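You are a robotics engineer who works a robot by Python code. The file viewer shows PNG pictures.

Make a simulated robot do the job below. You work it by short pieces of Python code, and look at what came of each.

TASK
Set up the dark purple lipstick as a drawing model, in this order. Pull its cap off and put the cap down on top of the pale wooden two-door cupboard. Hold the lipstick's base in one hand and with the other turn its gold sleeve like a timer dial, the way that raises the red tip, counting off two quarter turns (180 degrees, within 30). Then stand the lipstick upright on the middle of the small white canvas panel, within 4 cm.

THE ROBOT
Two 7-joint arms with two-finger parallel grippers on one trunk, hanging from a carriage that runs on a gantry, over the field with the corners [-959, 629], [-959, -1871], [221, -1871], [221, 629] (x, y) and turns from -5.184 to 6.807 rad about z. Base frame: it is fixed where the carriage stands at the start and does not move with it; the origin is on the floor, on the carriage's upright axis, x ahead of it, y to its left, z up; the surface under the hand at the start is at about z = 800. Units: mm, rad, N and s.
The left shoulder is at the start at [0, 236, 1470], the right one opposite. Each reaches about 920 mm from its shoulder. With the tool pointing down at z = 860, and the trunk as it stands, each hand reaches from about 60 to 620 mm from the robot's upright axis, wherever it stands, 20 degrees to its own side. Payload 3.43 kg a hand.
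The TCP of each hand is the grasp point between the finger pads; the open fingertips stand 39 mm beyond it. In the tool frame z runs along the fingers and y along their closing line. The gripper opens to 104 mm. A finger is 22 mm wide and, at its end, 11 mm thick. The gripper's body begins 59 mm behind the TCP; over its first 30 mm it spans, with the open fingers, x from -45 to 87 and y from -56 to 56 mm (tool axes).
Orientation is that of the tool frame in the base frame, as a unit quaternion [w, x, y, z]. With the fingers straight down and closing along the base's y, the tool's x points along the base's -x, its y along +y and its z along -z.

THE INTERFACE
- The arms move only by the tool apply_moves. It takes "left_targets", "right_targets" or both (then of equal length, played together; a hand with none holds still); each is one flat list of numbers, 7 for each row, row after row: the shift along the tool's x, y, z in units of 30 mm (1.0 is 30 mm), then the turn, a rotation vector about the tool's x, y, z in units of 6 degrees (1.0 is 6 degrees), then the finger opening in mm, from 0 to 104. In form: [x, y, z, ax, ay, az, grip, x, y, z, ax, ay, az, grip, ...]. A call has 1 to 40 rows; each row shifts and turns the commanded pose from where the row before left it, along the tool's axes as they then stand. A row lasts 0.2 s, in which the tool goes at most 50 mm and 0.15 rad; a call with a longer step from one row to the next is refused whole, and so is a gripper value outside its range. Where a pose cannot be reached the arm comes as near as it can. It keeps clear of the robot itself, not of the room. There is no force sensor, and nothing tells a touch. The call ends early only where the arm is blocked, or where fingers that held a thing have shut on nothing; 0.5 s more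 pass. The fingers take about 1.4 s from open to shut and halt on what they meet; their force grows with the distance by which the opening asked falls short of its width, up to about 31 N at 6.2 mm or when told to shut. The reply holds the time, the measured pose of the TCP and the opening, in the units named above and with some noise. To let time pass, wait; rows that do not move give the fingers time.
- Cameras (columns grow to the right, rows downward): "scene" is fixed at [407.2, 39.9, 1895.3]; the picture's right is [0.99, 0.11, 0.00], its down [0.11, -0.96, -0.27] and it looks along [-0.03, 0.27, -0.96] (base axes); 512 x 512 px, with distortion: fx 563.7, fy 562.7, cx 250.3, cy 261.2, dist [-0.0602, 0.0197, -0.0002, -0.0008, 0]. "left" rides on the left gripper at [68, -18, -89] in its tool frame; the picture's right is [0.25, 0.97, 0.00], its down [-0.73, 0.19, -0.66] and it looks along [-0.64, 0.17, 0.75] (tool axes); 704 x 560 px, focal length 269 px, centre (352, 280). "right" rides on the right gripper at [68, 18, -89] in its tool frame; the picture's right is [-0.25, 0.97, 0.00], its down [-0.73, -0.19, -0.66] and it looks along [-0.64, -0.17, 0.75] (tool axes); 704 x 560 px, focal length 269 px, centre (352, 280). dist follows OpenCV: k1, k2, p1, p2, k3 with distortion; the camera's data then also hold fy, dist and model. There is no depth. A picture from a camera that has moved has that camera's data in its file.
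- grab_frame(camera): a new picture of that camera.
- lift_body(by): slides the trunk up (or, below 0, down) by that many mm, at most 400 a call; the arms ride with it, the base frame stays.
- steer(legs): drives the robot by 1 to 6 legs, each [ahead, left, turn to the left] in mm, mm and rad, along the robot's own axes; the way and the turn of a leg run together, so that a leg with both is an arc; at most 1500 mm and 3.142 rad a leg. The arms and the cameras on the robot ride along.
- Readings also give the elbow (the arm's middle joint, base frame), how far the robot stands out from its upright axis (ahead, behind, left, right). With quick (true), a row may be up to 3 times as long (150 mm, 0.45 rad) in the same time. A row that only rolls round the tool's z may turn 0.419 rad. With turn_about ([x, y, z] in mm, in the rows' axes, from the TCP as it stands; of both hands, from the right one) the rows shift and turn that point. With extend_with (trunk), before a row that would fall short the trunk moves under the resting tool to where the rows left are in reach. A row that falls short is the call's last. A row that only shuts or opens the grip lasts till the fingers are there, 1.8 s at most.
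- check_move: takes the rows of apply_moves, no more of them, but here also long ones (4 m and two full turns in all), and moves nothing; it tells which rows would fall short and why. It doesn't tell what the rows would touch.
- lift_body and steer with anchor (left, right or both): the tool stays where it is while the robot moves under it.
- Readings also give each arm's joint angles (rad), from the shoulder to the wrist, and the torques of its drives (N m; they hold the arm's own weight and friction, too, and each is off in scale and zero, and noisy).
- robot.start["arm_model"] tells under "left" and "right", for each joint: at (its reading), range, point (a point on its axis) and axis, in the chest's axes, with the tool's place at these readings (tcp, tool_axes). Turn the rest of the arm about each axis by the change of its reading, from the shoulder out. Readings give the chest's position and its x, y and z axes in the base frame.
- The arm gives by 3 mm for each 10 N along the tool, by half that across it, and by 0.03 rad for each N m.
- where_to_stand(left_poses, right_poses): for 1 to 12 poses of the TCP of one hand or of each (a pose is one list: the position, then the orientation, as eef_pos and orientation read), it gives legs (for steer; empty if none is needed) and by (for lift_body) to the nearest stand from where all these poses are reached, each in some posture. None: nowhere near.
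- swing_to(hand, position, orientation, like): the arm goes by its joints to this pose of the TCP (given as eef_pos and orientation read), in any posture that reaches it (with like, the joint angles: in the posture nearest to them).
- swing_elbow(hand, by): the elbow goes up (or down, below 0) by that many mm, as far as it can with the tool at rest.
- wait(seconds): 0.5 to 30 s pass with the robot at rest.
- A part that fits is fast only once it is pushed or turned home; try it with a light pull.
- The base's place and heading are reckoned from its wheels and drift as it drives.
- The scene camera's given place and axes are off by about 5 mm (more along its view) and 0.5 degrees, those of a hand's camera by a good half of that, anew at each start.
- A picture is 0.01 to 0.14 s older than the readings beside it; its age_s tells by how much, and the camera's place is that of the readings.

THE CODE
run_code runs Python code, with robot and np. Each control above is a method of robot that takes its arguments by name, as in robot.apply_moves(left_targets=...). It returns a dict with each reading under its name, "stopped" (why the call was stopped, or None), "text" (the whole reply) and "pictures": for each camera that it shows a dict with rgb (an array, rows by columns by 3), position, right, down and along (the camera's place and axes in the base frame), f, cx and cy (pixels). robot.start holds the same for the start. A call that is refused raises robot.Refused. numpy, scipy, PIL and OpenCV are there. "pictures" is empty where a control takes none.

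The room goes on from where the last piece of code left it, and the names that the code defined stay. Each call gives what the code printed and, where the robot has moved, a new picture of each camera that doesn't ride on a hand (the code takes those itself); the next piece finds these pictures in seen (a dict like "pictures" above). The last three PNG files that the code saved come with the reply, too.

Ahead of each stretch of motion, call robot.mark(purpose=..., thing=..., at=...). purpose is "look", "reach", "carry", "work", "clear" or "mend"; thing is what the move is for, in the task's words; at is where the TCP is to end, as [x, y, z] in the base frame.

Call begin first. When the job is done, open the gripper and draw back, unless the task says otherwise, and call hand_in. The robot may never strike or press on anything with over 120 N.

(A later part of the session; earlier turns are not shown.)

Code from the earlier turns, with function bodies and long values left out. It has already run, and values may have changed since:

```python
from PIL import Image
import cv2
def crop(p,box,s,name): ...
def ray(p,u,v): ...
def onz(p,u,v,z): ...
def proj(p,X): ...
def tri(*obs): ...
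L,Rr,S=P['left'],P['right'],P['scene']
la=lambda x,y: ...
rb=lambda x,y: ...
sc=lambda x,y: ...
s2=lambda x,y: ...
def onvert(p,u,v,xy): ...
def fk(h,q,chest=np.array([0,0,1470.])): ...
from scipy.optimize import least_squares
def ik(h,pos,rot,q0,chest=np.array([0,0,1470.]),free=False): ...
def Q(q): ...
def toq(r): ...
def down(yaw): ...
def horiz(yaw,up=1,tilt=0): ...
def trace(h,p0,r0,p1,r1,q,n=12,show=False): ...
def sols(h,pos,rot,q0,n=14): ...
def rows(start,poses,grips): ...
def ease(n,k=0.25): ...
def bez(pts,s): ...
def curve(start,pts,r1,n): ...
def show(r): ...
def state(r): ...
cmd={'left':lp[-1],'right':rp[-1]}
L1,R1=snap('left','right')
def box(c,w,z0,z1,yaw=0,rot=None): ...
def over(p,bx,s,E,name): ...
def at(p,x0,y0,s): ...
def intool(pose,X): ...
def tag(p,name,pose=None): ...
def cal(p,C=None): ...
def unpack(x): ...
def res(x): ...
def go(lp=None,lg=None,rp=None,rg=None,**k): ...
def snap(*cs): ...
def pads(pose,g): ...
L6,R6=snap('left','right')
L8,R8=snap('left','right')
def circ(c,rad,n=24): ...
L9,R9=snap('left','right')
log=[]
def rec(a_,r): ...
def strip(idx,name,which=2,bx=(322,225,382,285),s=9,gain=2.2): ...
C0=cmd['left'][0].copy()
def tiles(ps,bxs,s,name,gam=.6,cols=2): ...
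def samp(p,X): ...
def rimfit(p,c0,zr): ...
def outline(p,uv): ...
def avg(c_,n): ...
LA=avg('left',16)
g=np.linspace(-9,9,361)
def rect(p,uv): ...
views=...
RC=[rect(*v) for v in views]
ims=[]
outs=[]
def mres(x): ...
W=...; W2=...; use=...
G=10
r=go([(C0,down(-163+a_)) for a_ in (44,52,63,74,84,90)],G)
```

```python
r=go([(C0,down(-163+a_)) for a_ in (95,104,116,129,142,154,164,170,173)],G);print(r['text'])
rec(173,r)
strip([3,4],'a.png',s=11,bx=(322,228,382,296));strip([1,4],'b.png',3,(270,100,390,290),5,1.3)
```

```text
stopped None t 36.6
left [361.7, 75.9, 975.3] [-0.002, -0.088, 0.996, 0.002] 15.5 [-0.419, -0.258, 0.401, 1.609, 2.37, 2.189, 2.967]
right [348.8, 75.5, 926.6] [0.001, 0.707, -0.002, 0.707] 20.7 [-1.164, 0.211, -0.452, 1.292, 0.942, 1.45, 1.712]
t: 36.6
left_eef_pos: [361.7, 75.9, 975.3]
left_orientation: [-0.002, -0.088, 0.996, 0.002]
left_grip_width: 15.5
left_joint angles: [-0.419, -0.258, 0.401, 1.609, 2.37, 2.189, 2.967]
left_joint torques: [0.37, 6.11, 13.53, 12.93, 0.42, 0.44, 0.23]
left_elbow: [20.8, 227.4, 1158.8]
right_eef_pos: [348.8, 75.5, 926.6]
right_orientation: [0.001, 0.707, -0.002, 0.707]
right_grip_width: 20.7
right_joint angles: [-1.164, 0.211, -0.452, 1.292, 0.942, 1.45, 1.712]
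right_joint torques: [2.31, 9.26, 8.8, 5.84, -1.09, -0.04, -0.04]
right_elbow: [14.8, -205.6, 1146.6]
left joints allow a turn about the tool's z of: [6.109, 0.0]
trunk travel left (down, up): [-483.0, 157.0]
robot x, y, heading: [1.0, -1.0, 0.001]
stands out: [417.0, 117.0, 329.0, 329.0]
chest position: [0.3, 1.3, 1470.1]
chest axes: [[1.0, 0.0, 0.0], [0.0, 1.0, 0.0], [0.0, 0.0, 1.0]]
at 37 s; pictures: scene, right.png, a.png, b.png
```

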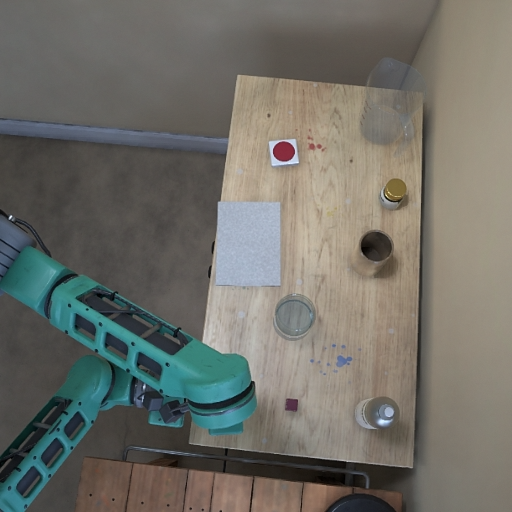

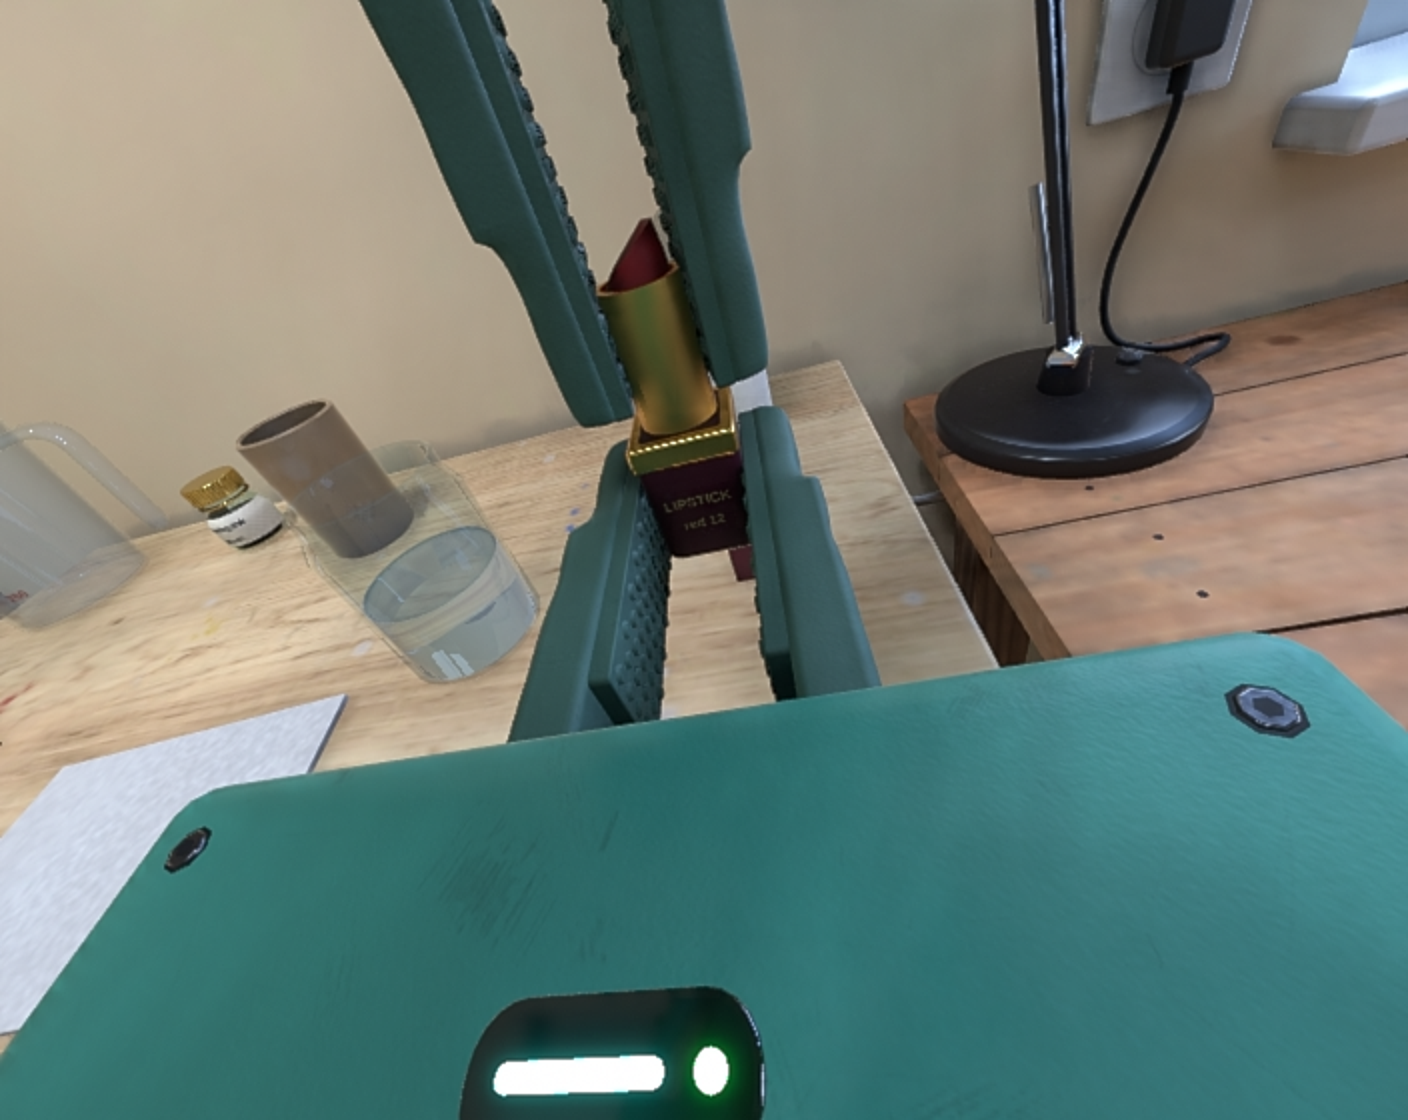

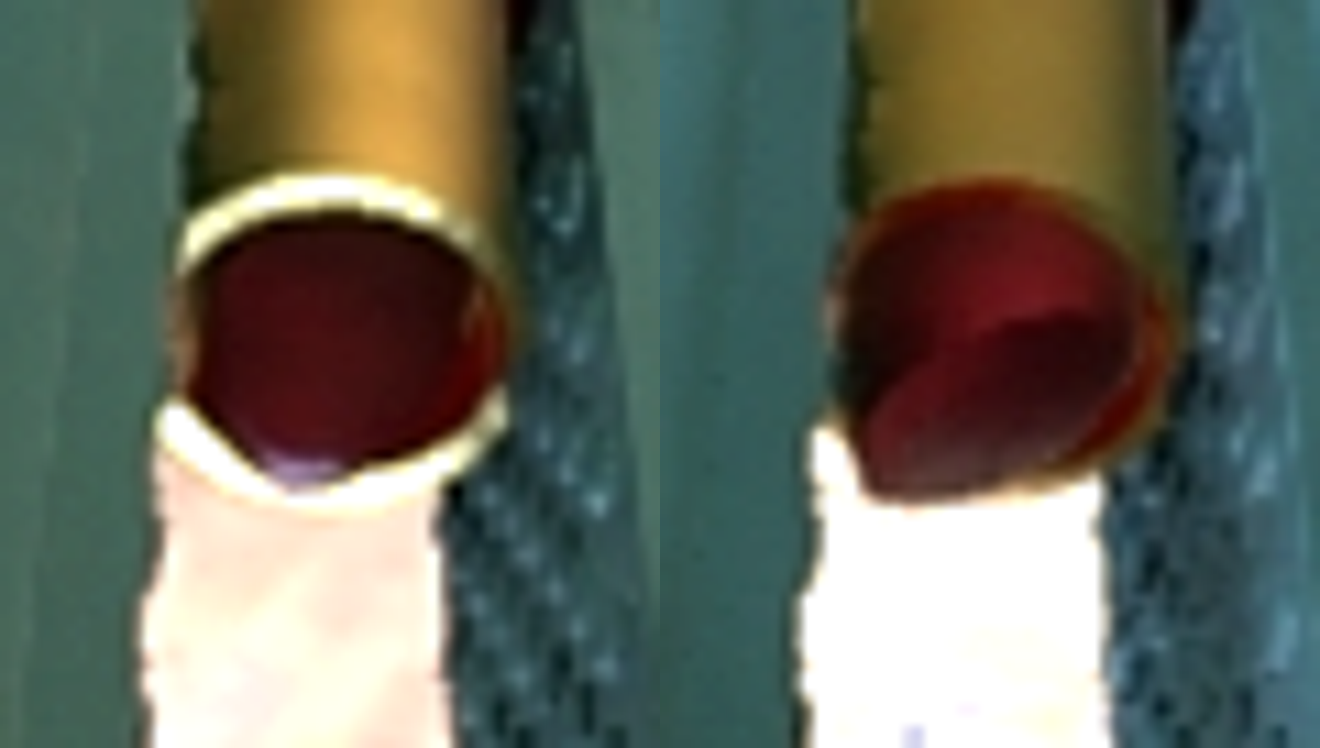

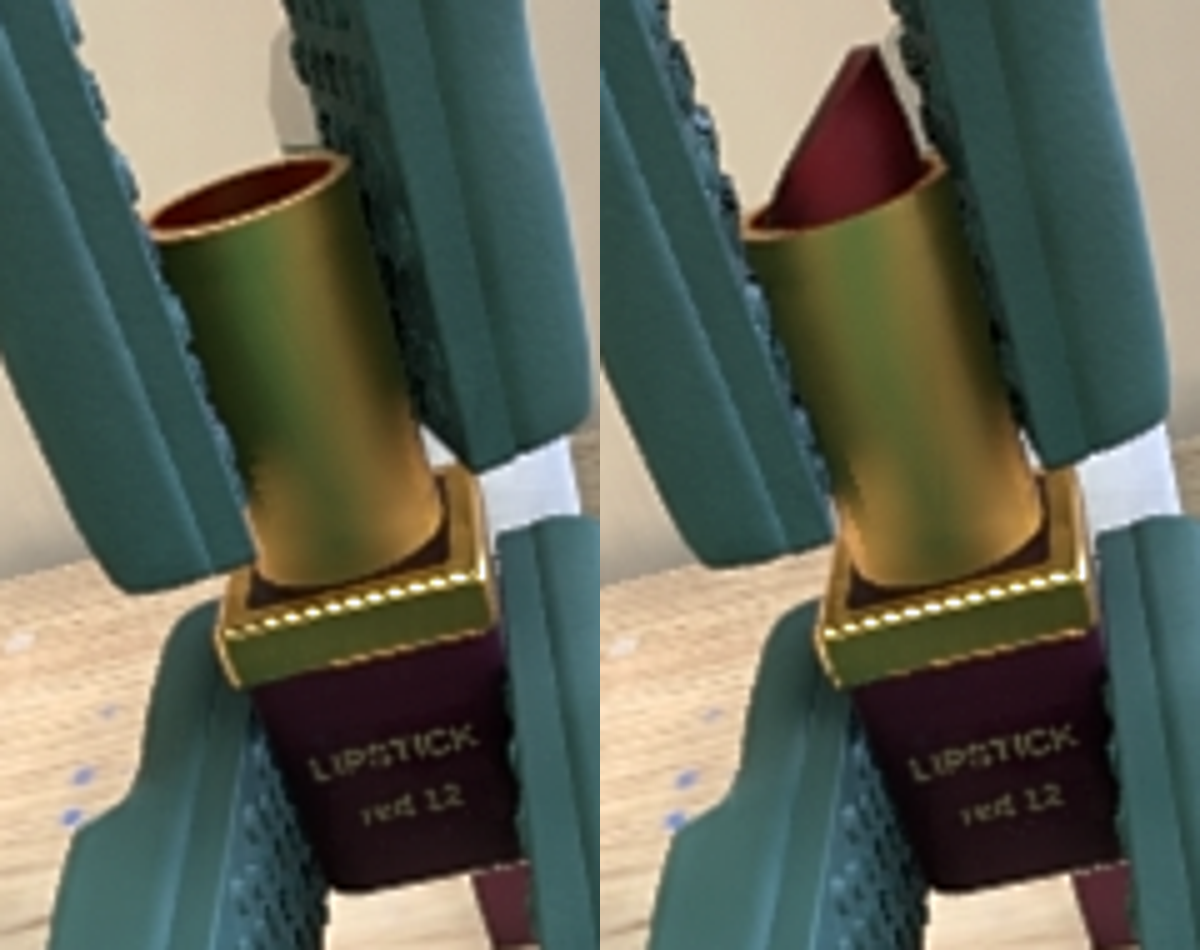

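```python
ims=[]
for p,uv in [(log[0][2],(352,259)),(log[2][2],(351.7,258.3)),(log[3][2],(351.7,258.3)),(log[4][2],(351.7,258.3))]:
    c0=onz(p,*uv,970.6)
    u=c0-p['position'];th=np.arctan2(np.hypot(*u[:2]),-u[2]);u[2]=0;u/=np.linalg.norm(u);v=np.cross([0,0,1],u)
    X=c0+g[:,None,None]*u+g[None,:,None]*v
    im=(255*(samp(p,X.reshape(-1,3)).reshape(361,361,3).clip(0,255)/255)**.45).astype(np.uint8)
    ims.append((cv2.resize(im,(722,722)),np.arctan2(u[1],u[0]),th))
R4_=log[4][3]
rim=onvert(R4_,318,138.3,(360.5,75.7));pk=onvert(R4_,270+268/5-.5,100+45/5-.5,(360.5,71.2));print(rim,pk,pk-rim)
rise=(pk-rim)[2]+2.1;out=[]
for (im,az,th),a_ in zip(ims,(0,40,90,173)):
    for psi in np.linspace(0,2*np.pi,40):
        uu=5.3*np.cos(psi)+np.tan(th)*(-5.3+rise*a_/173+.6*5.3*np.cos(psi+az-np.radians(270)));vv=5.3*np.sin(psi)
        cv2.circle(im,(int(361+40*vv),int(361+40*uu)),2,(0,255,255),-1)
        cv2.circle(im,(int(361+40*6.7*np.sin(psi)),int(361+40*6.7*np.cos(psi))),2,(0,0,255),-1)
    out.append(im)
Image.fromarray(np.vstack([np.hstack(out[:2]),np.hstack(out[2:])])).save('a.png')
SN=cal(tag(seen['scene'],'scene'))
cs=np.array([onz(SN,u/2.5-.5,v/2.5-.5,804) for u,v in [(545,504),(701,506),(701,715),(540,712)]]);print(cs,cs.mean(0))
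cl=np.array([onz(cal(L),u,v,804) for u,v in [(465,34),(423,166.5),(283.5,143.5)]]);print(cl,(cl[0]+cl[2])/2)
print(tri((cal(R1),197.5,301.5),(cal(L),283.5,143.5),(R4_,172.5,347)))
crop(R4_,(140,335,190,395),16,'b.png')
```

```text
[360.7  74.4 972.3] [360.7  69.8 980.3] [ 0.  -4.6  8. ]
[[287.58 476.7  804.  ]
 [416.99 488.5  804.  ]
 [433.3  309.98 804.  ]
 [305.43 298.97 804.  ]] [360.82 393.54 804.  ]
[[287.19 475.97 804.  ]
 [416.26 488.67 804.  ]
 [433.43 309.19 804.  ]] [360.31 392.58 804.  ]
(array([431.9, 310.1, 803. ]), [1.7, 2.0, 0.6])
at 37 s; pictures: a.png, b.png
```

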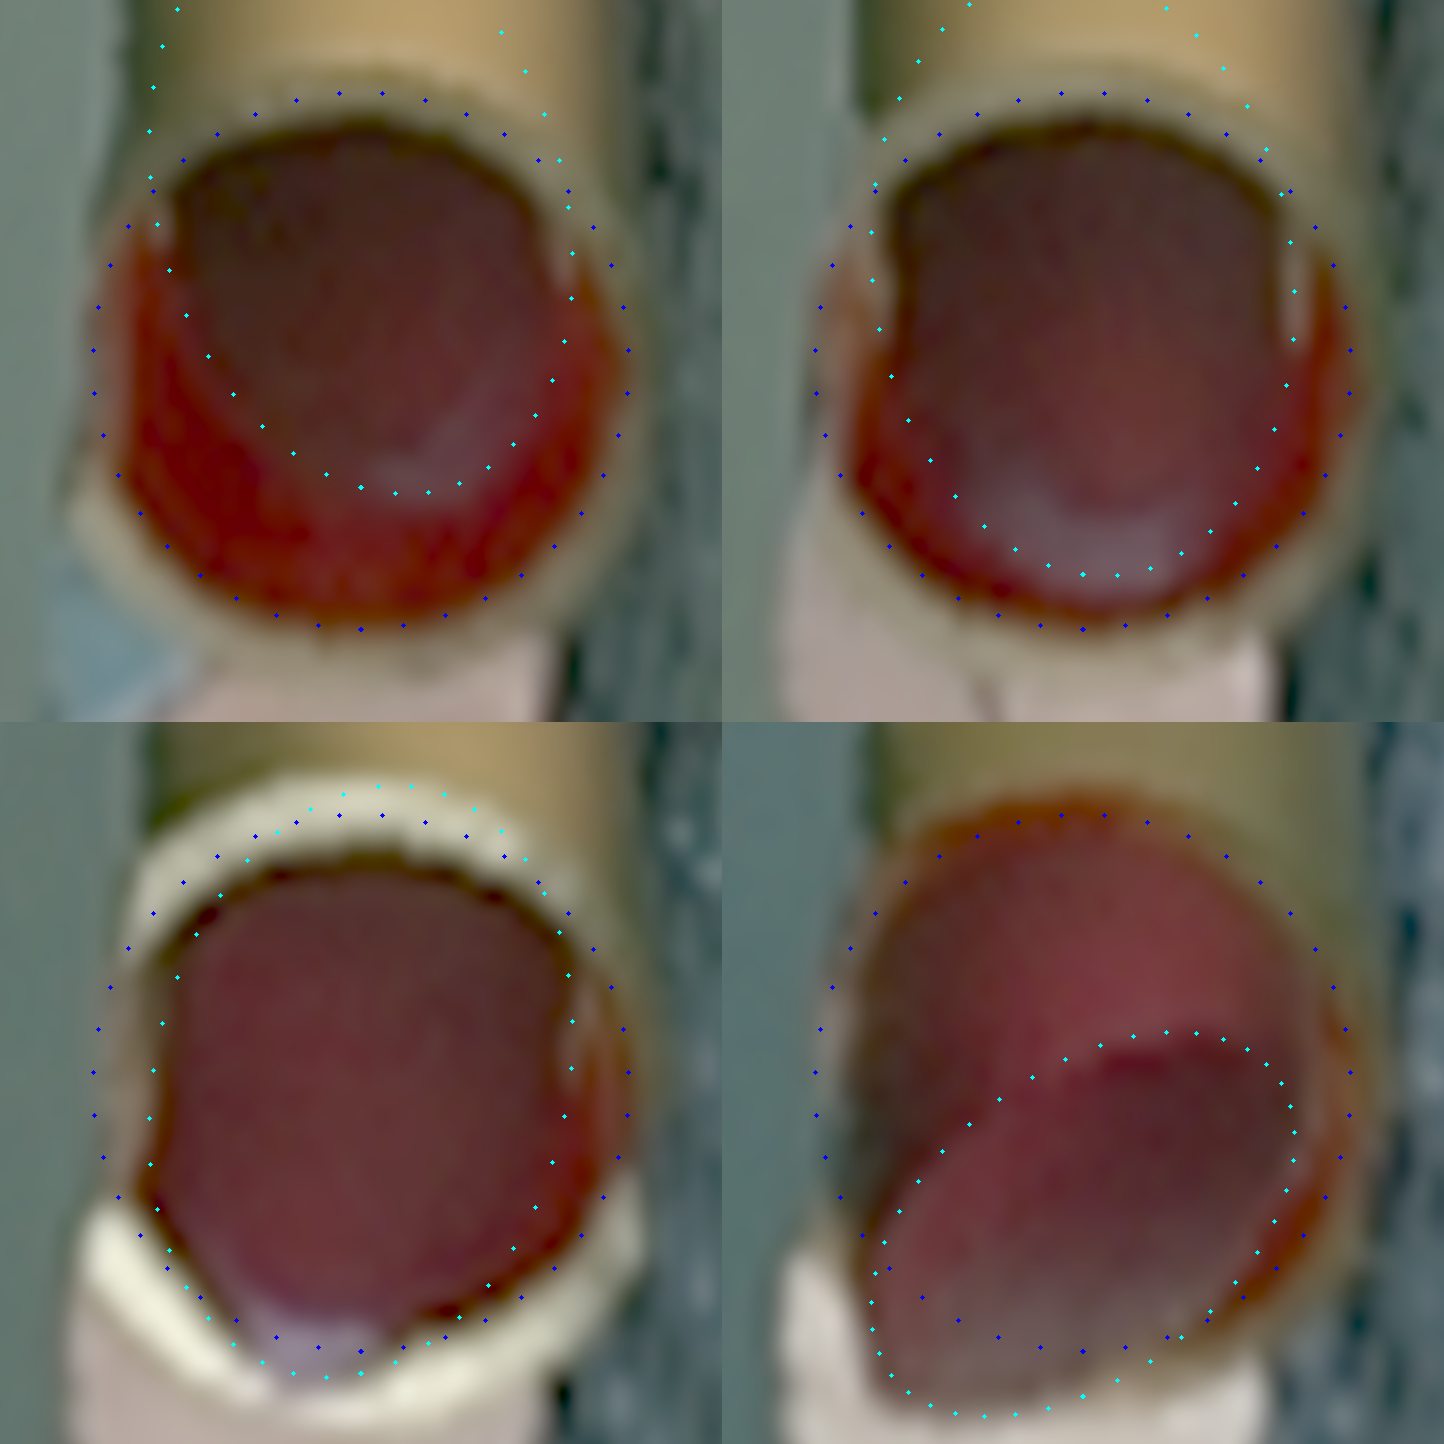

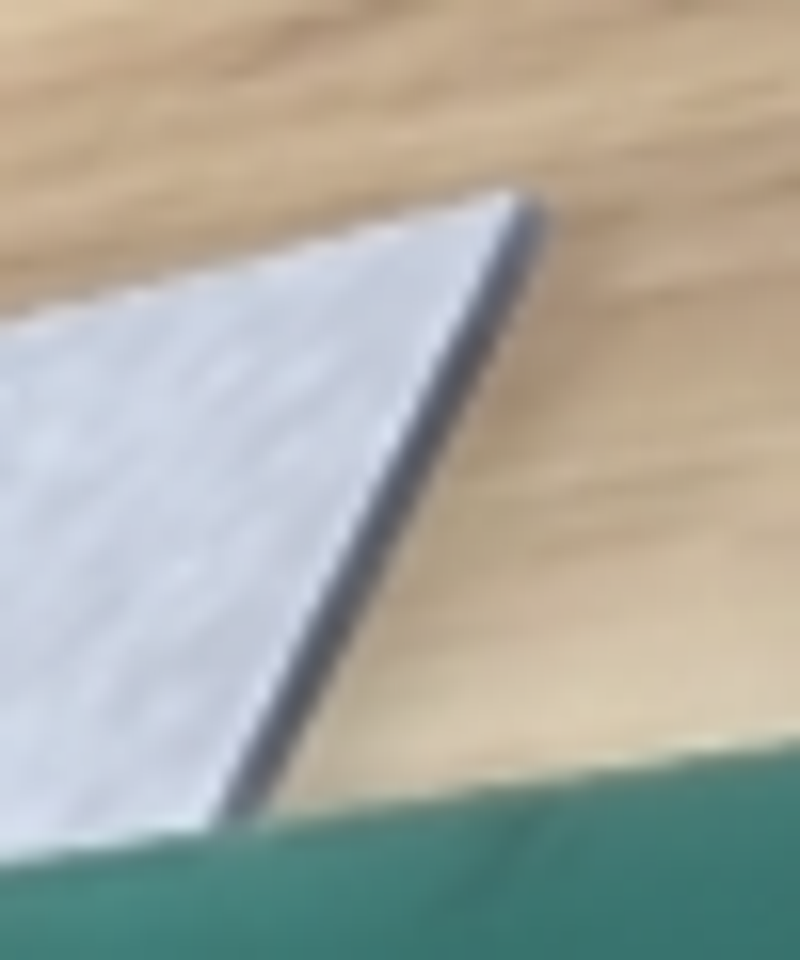

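```python
robot.mark(purpose='clear',thing="lipstick's base",at=[262,55,940])
rp=[cmd['right']]+curve(cmd['right'],[[310,75.6,926],[285,75.6,926],[262,55,940]],horiz(0),6)
print(robot.check_move(right_targets=rows(cmd['right'],rp,48))['text'])
r=go(rp=rp,rg=48)
L10,R10=snap('left','right')
robot.mark(purpose='carry',thing='dark purple lipstick',at=[361,393,863])
lp=curve(cmd['left'],[[361,200,978],[361.5,393,975],[361.5,393,930],[361.5,393,872]],down(8),15)
print(robot.check_move(left_targets=rows(cmd['left'],lp,G))['text'])
assert r['stopped'] is None and r['left_grip_width']>14
r=go(lp,G);print(r['left_joint torques'])
s11=state(r)
L11,R11=snap('left','right')
crop(R10,(220,40,440,260),5,'a.png')
```

```text
every row is in reach
stopped None t 39.1
left [360.0, 75.2, 975.5] [0.0, -0.085, 0.996, 0.002] 15.5 [-0.419, -0.26, 0.401, 1.611, 2.37, 2.189, 2.962]
right [262.4, 54.9, 940.8] [0.0, 0.707, -0.002, 0.708] 47.8 [-1.407, 0.037, -0.442, 1.506, 0.972, 1.716, 1.522]
every row is in reach
stopped None t 42.4
left [360.3, 393.6, 872.9] [0.0, -0.067, 0.998, 0.0] 15.5 [0.412, -0.19, 0.279, 1.405, 2.576, 1.805, 2.3]
right [263.3, 54.9, 940.7] [0.001, 0.706, -0.002, 0.708] 47.8 [-1.407, 0.037, -0.442, 1.506, 0.972, 1.716, 1.524]
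[1.6, 6.98, 14.05, 13.2, -0.18, -0.2, 0.18]
at 42 s; pictures: scene, left.png, right.png, a.png
```

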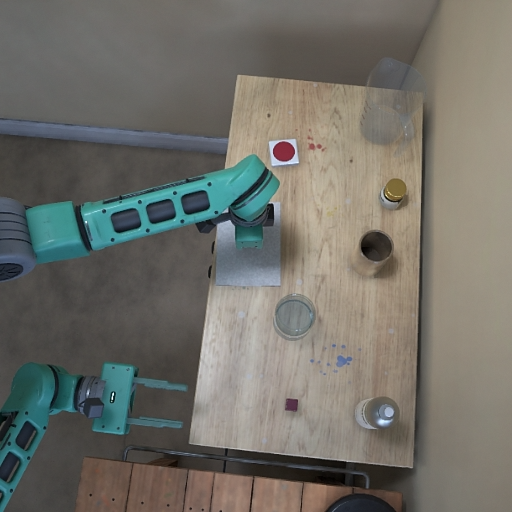

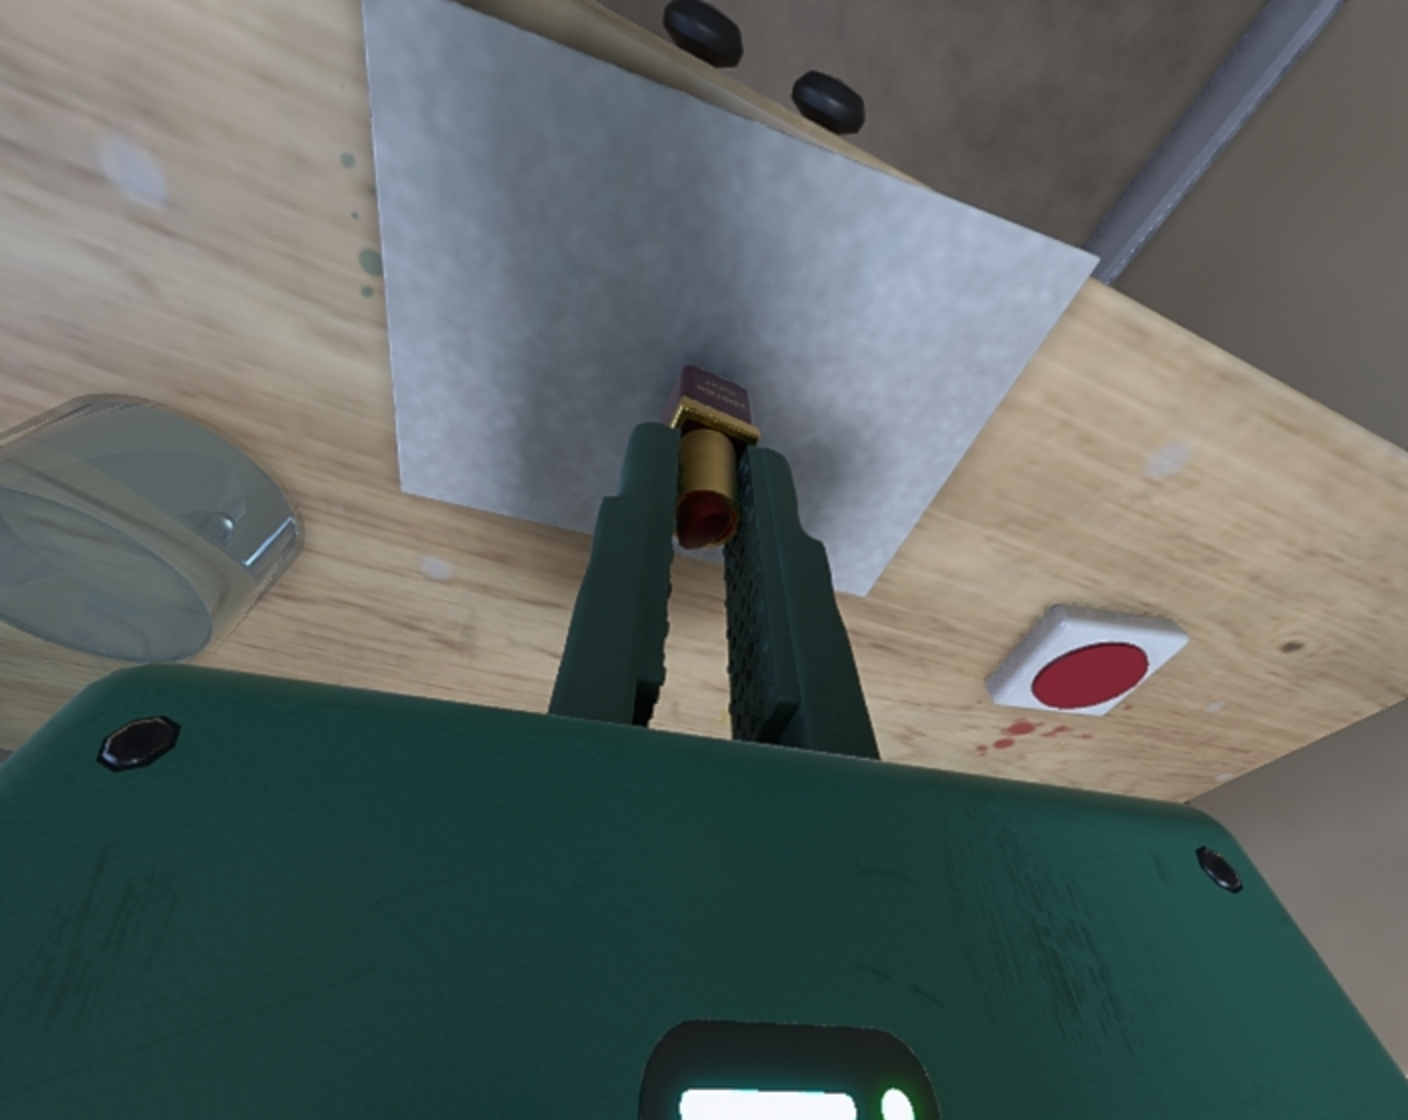

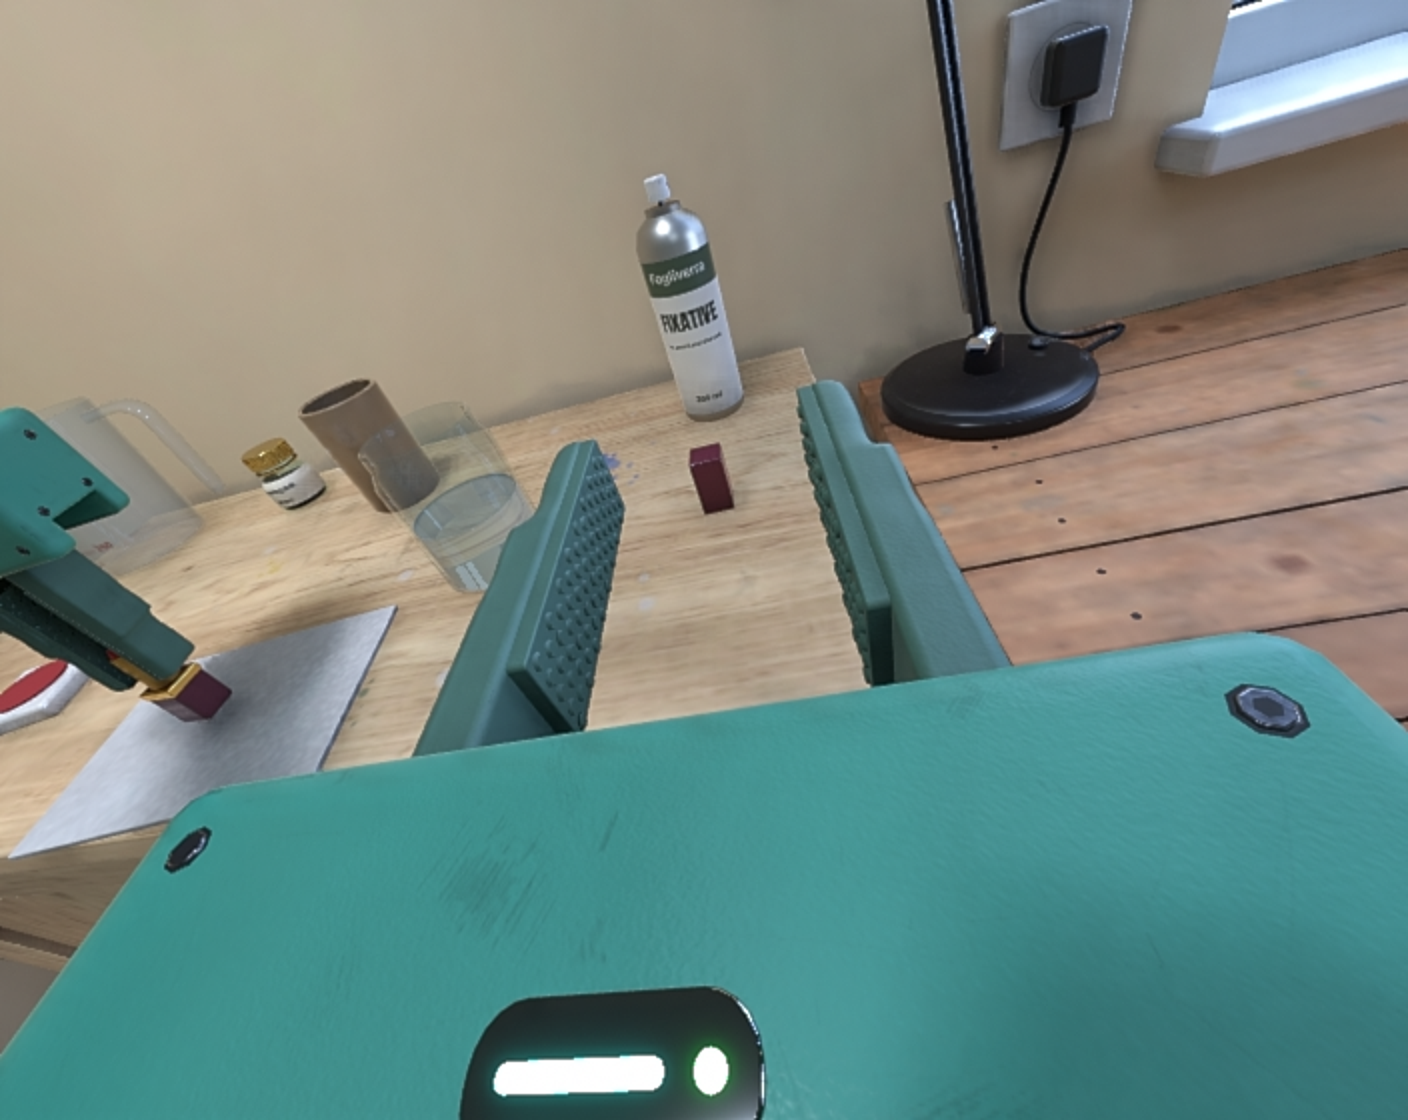

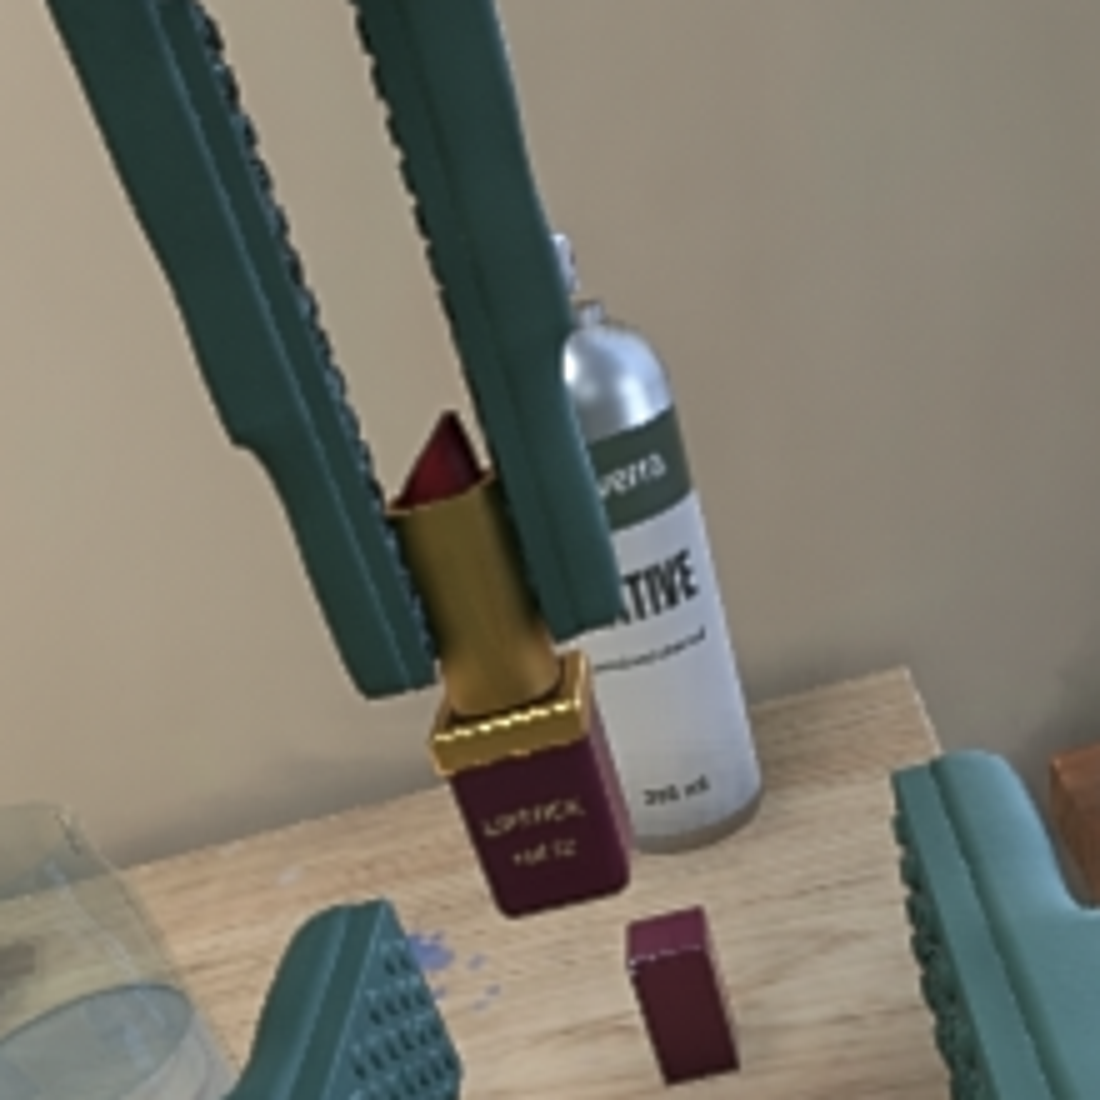

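```python
l11=at(L11,0,0,2);r11=at(R11,0,0,2)
cs=[tri(l11(401,492),(cal(L),283.5,143.5),r11(395,606)),tri(l11(865,597),(cal(L),423,166.5)),tri(l11(1100,258),(cal(L),465,34),r11(8,856))]
print(cs,(cs[0][0]+cs[2][0])/2)
r=go([(np.array([361.5,393,z]),down(8)) for z in (868,865,863,862)],G);print(r['left_joint torques'])
L12,R12=snap('left','right')
tiles([L11,L12],[(310,160,400,280)]*2,7,'a.png',.7);tiles([R11,R12],[(50,310,140,385)]*2,7,'b.png',.9)
```

```text
[(array([432.5, 309.5, 804. ]), [0.6, 1.0, 1.5]), (array([416.5, 487.9, 804.6]), [0.7, 0.7]), (array([287. , 477. , 802.1]), [1.2, 0.4, 1.3])] [359.75 393.25 803.05]
stopped None t 43.6
left [360.7, 392.9, 864.1] [-0.001, -0.067, 0.998, 0.0] 15.5 [0.412, -0.178, 0.264, 1.384, 2.592, 1.773, 2.314]
right [263.2, 55.1, 940.6] [0.001, 0.707, -0.002, 0.707] 47.8 [-1.407, 0.037, -0.442, 1.506, 0.972, 1.716, 1.524]
[1.31, 6.94, 13.25, 12.24, -0.36, -0.17, 0.2]
at 44 s; pictures: scene, right.png, a.png, b.png
```

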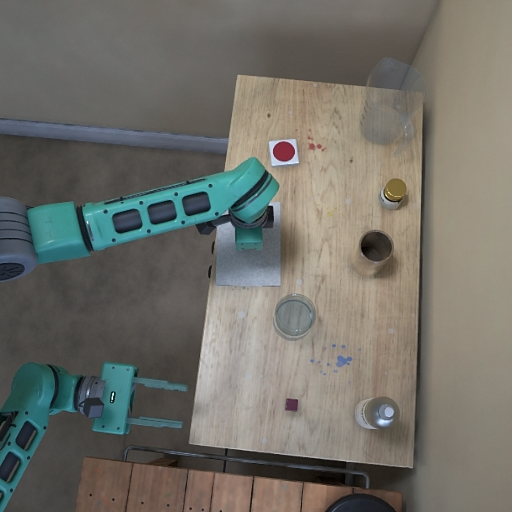

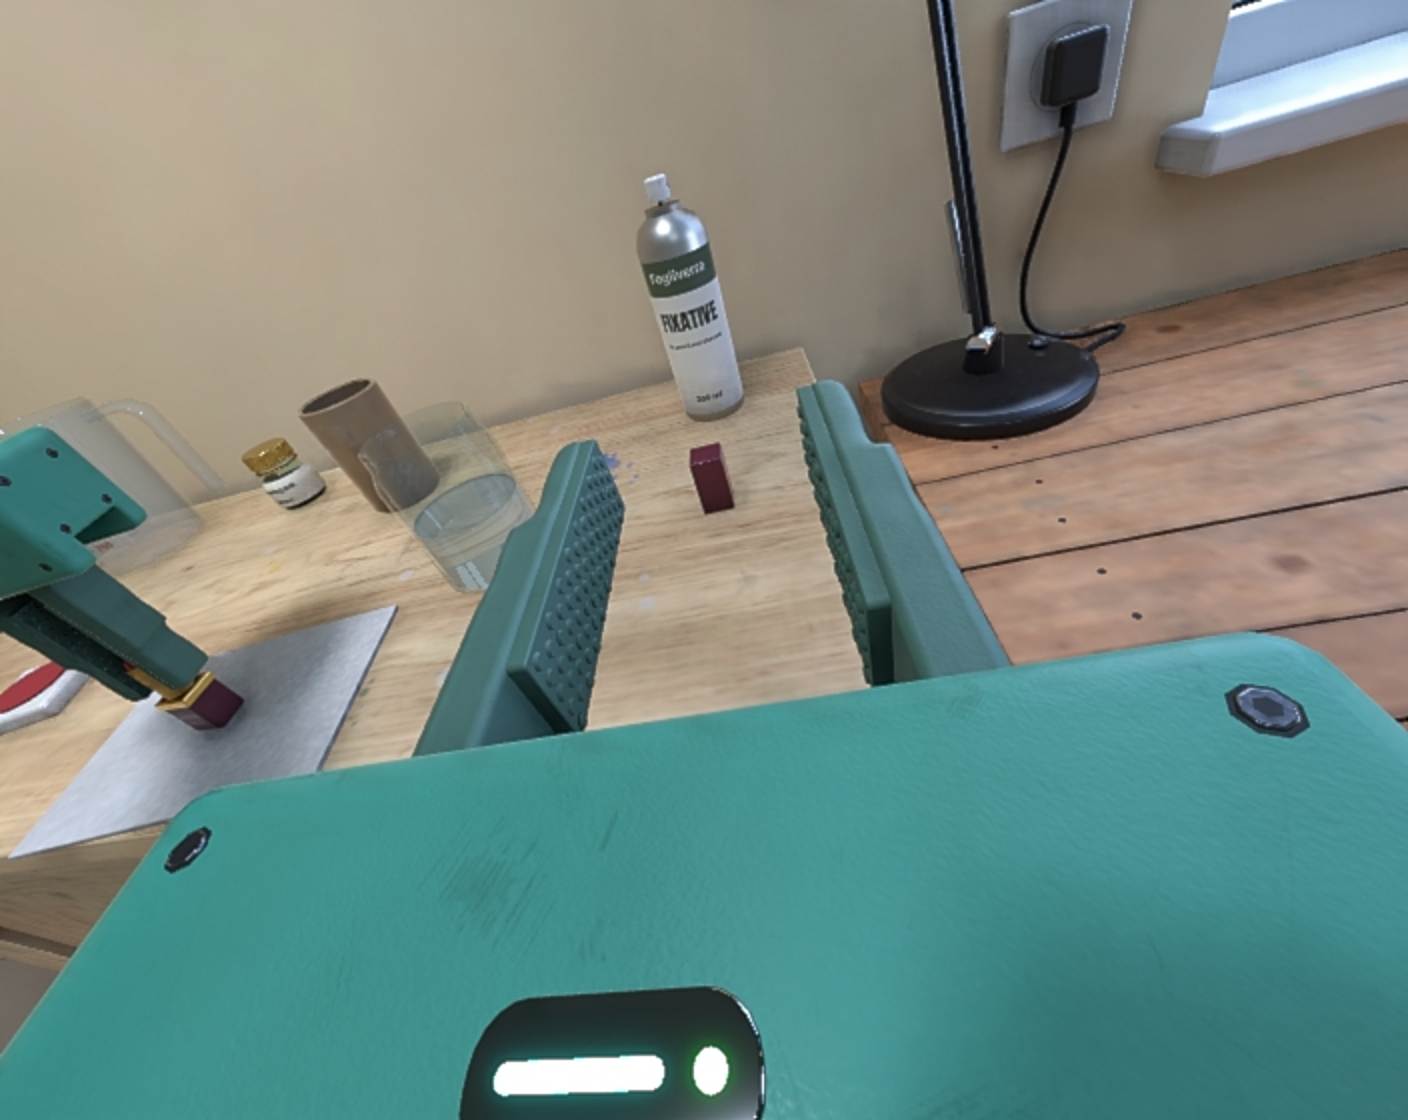

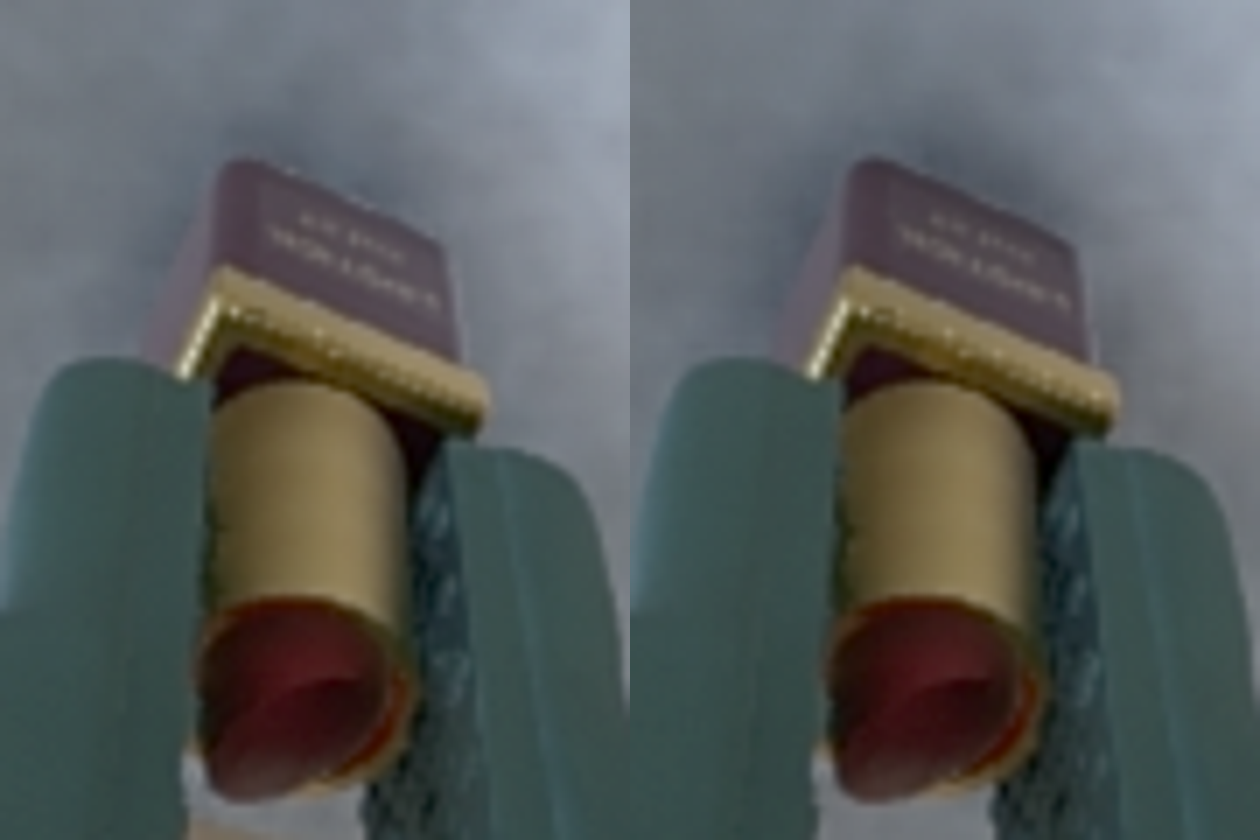

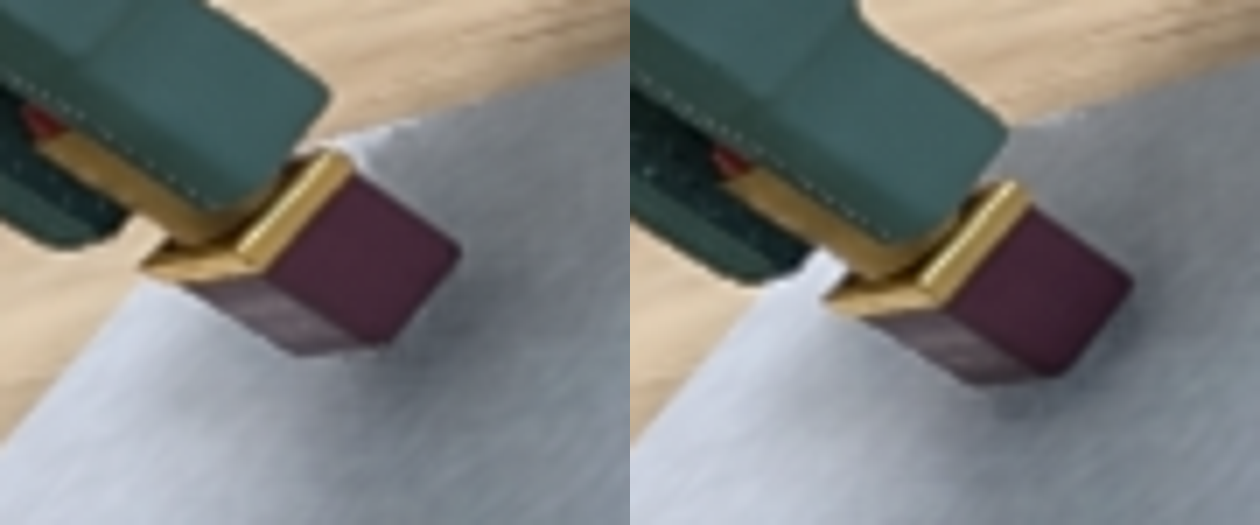

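```python
r=go([(np.array([361.5,393,860.5]),down(8))],G);print(r['left_joint torques'])
L13,R13=snap('left','right')
tiles([L12,L13],[(310,160,400,280)]*2,7,'a.png',.7);tiles([R12,R13],[(50,310,140,385)]*2,7,'b.png',.9)
```

```text
stopped None t 43.9
left [360.8, 393.0, 864.0] [-0.001, -0.067, 0.998, 0.0] 15.5 [0.412, -0.176, 0.264, 1.382, 2.592, 1.773, 2.314]
right [263.1, 55.1, 940.6] [0.001, 0.707, -0.002, 0.707] 47.8 [-1.407, 0.037, -0.442, 1.506, 0.972, 1.716, 1.524]
[1.42, 6.97, 11.9, 11.04, -0.24, -0.41, 0.19]
at 44 s; pictures: scene, right.png, a.png, b.png
```

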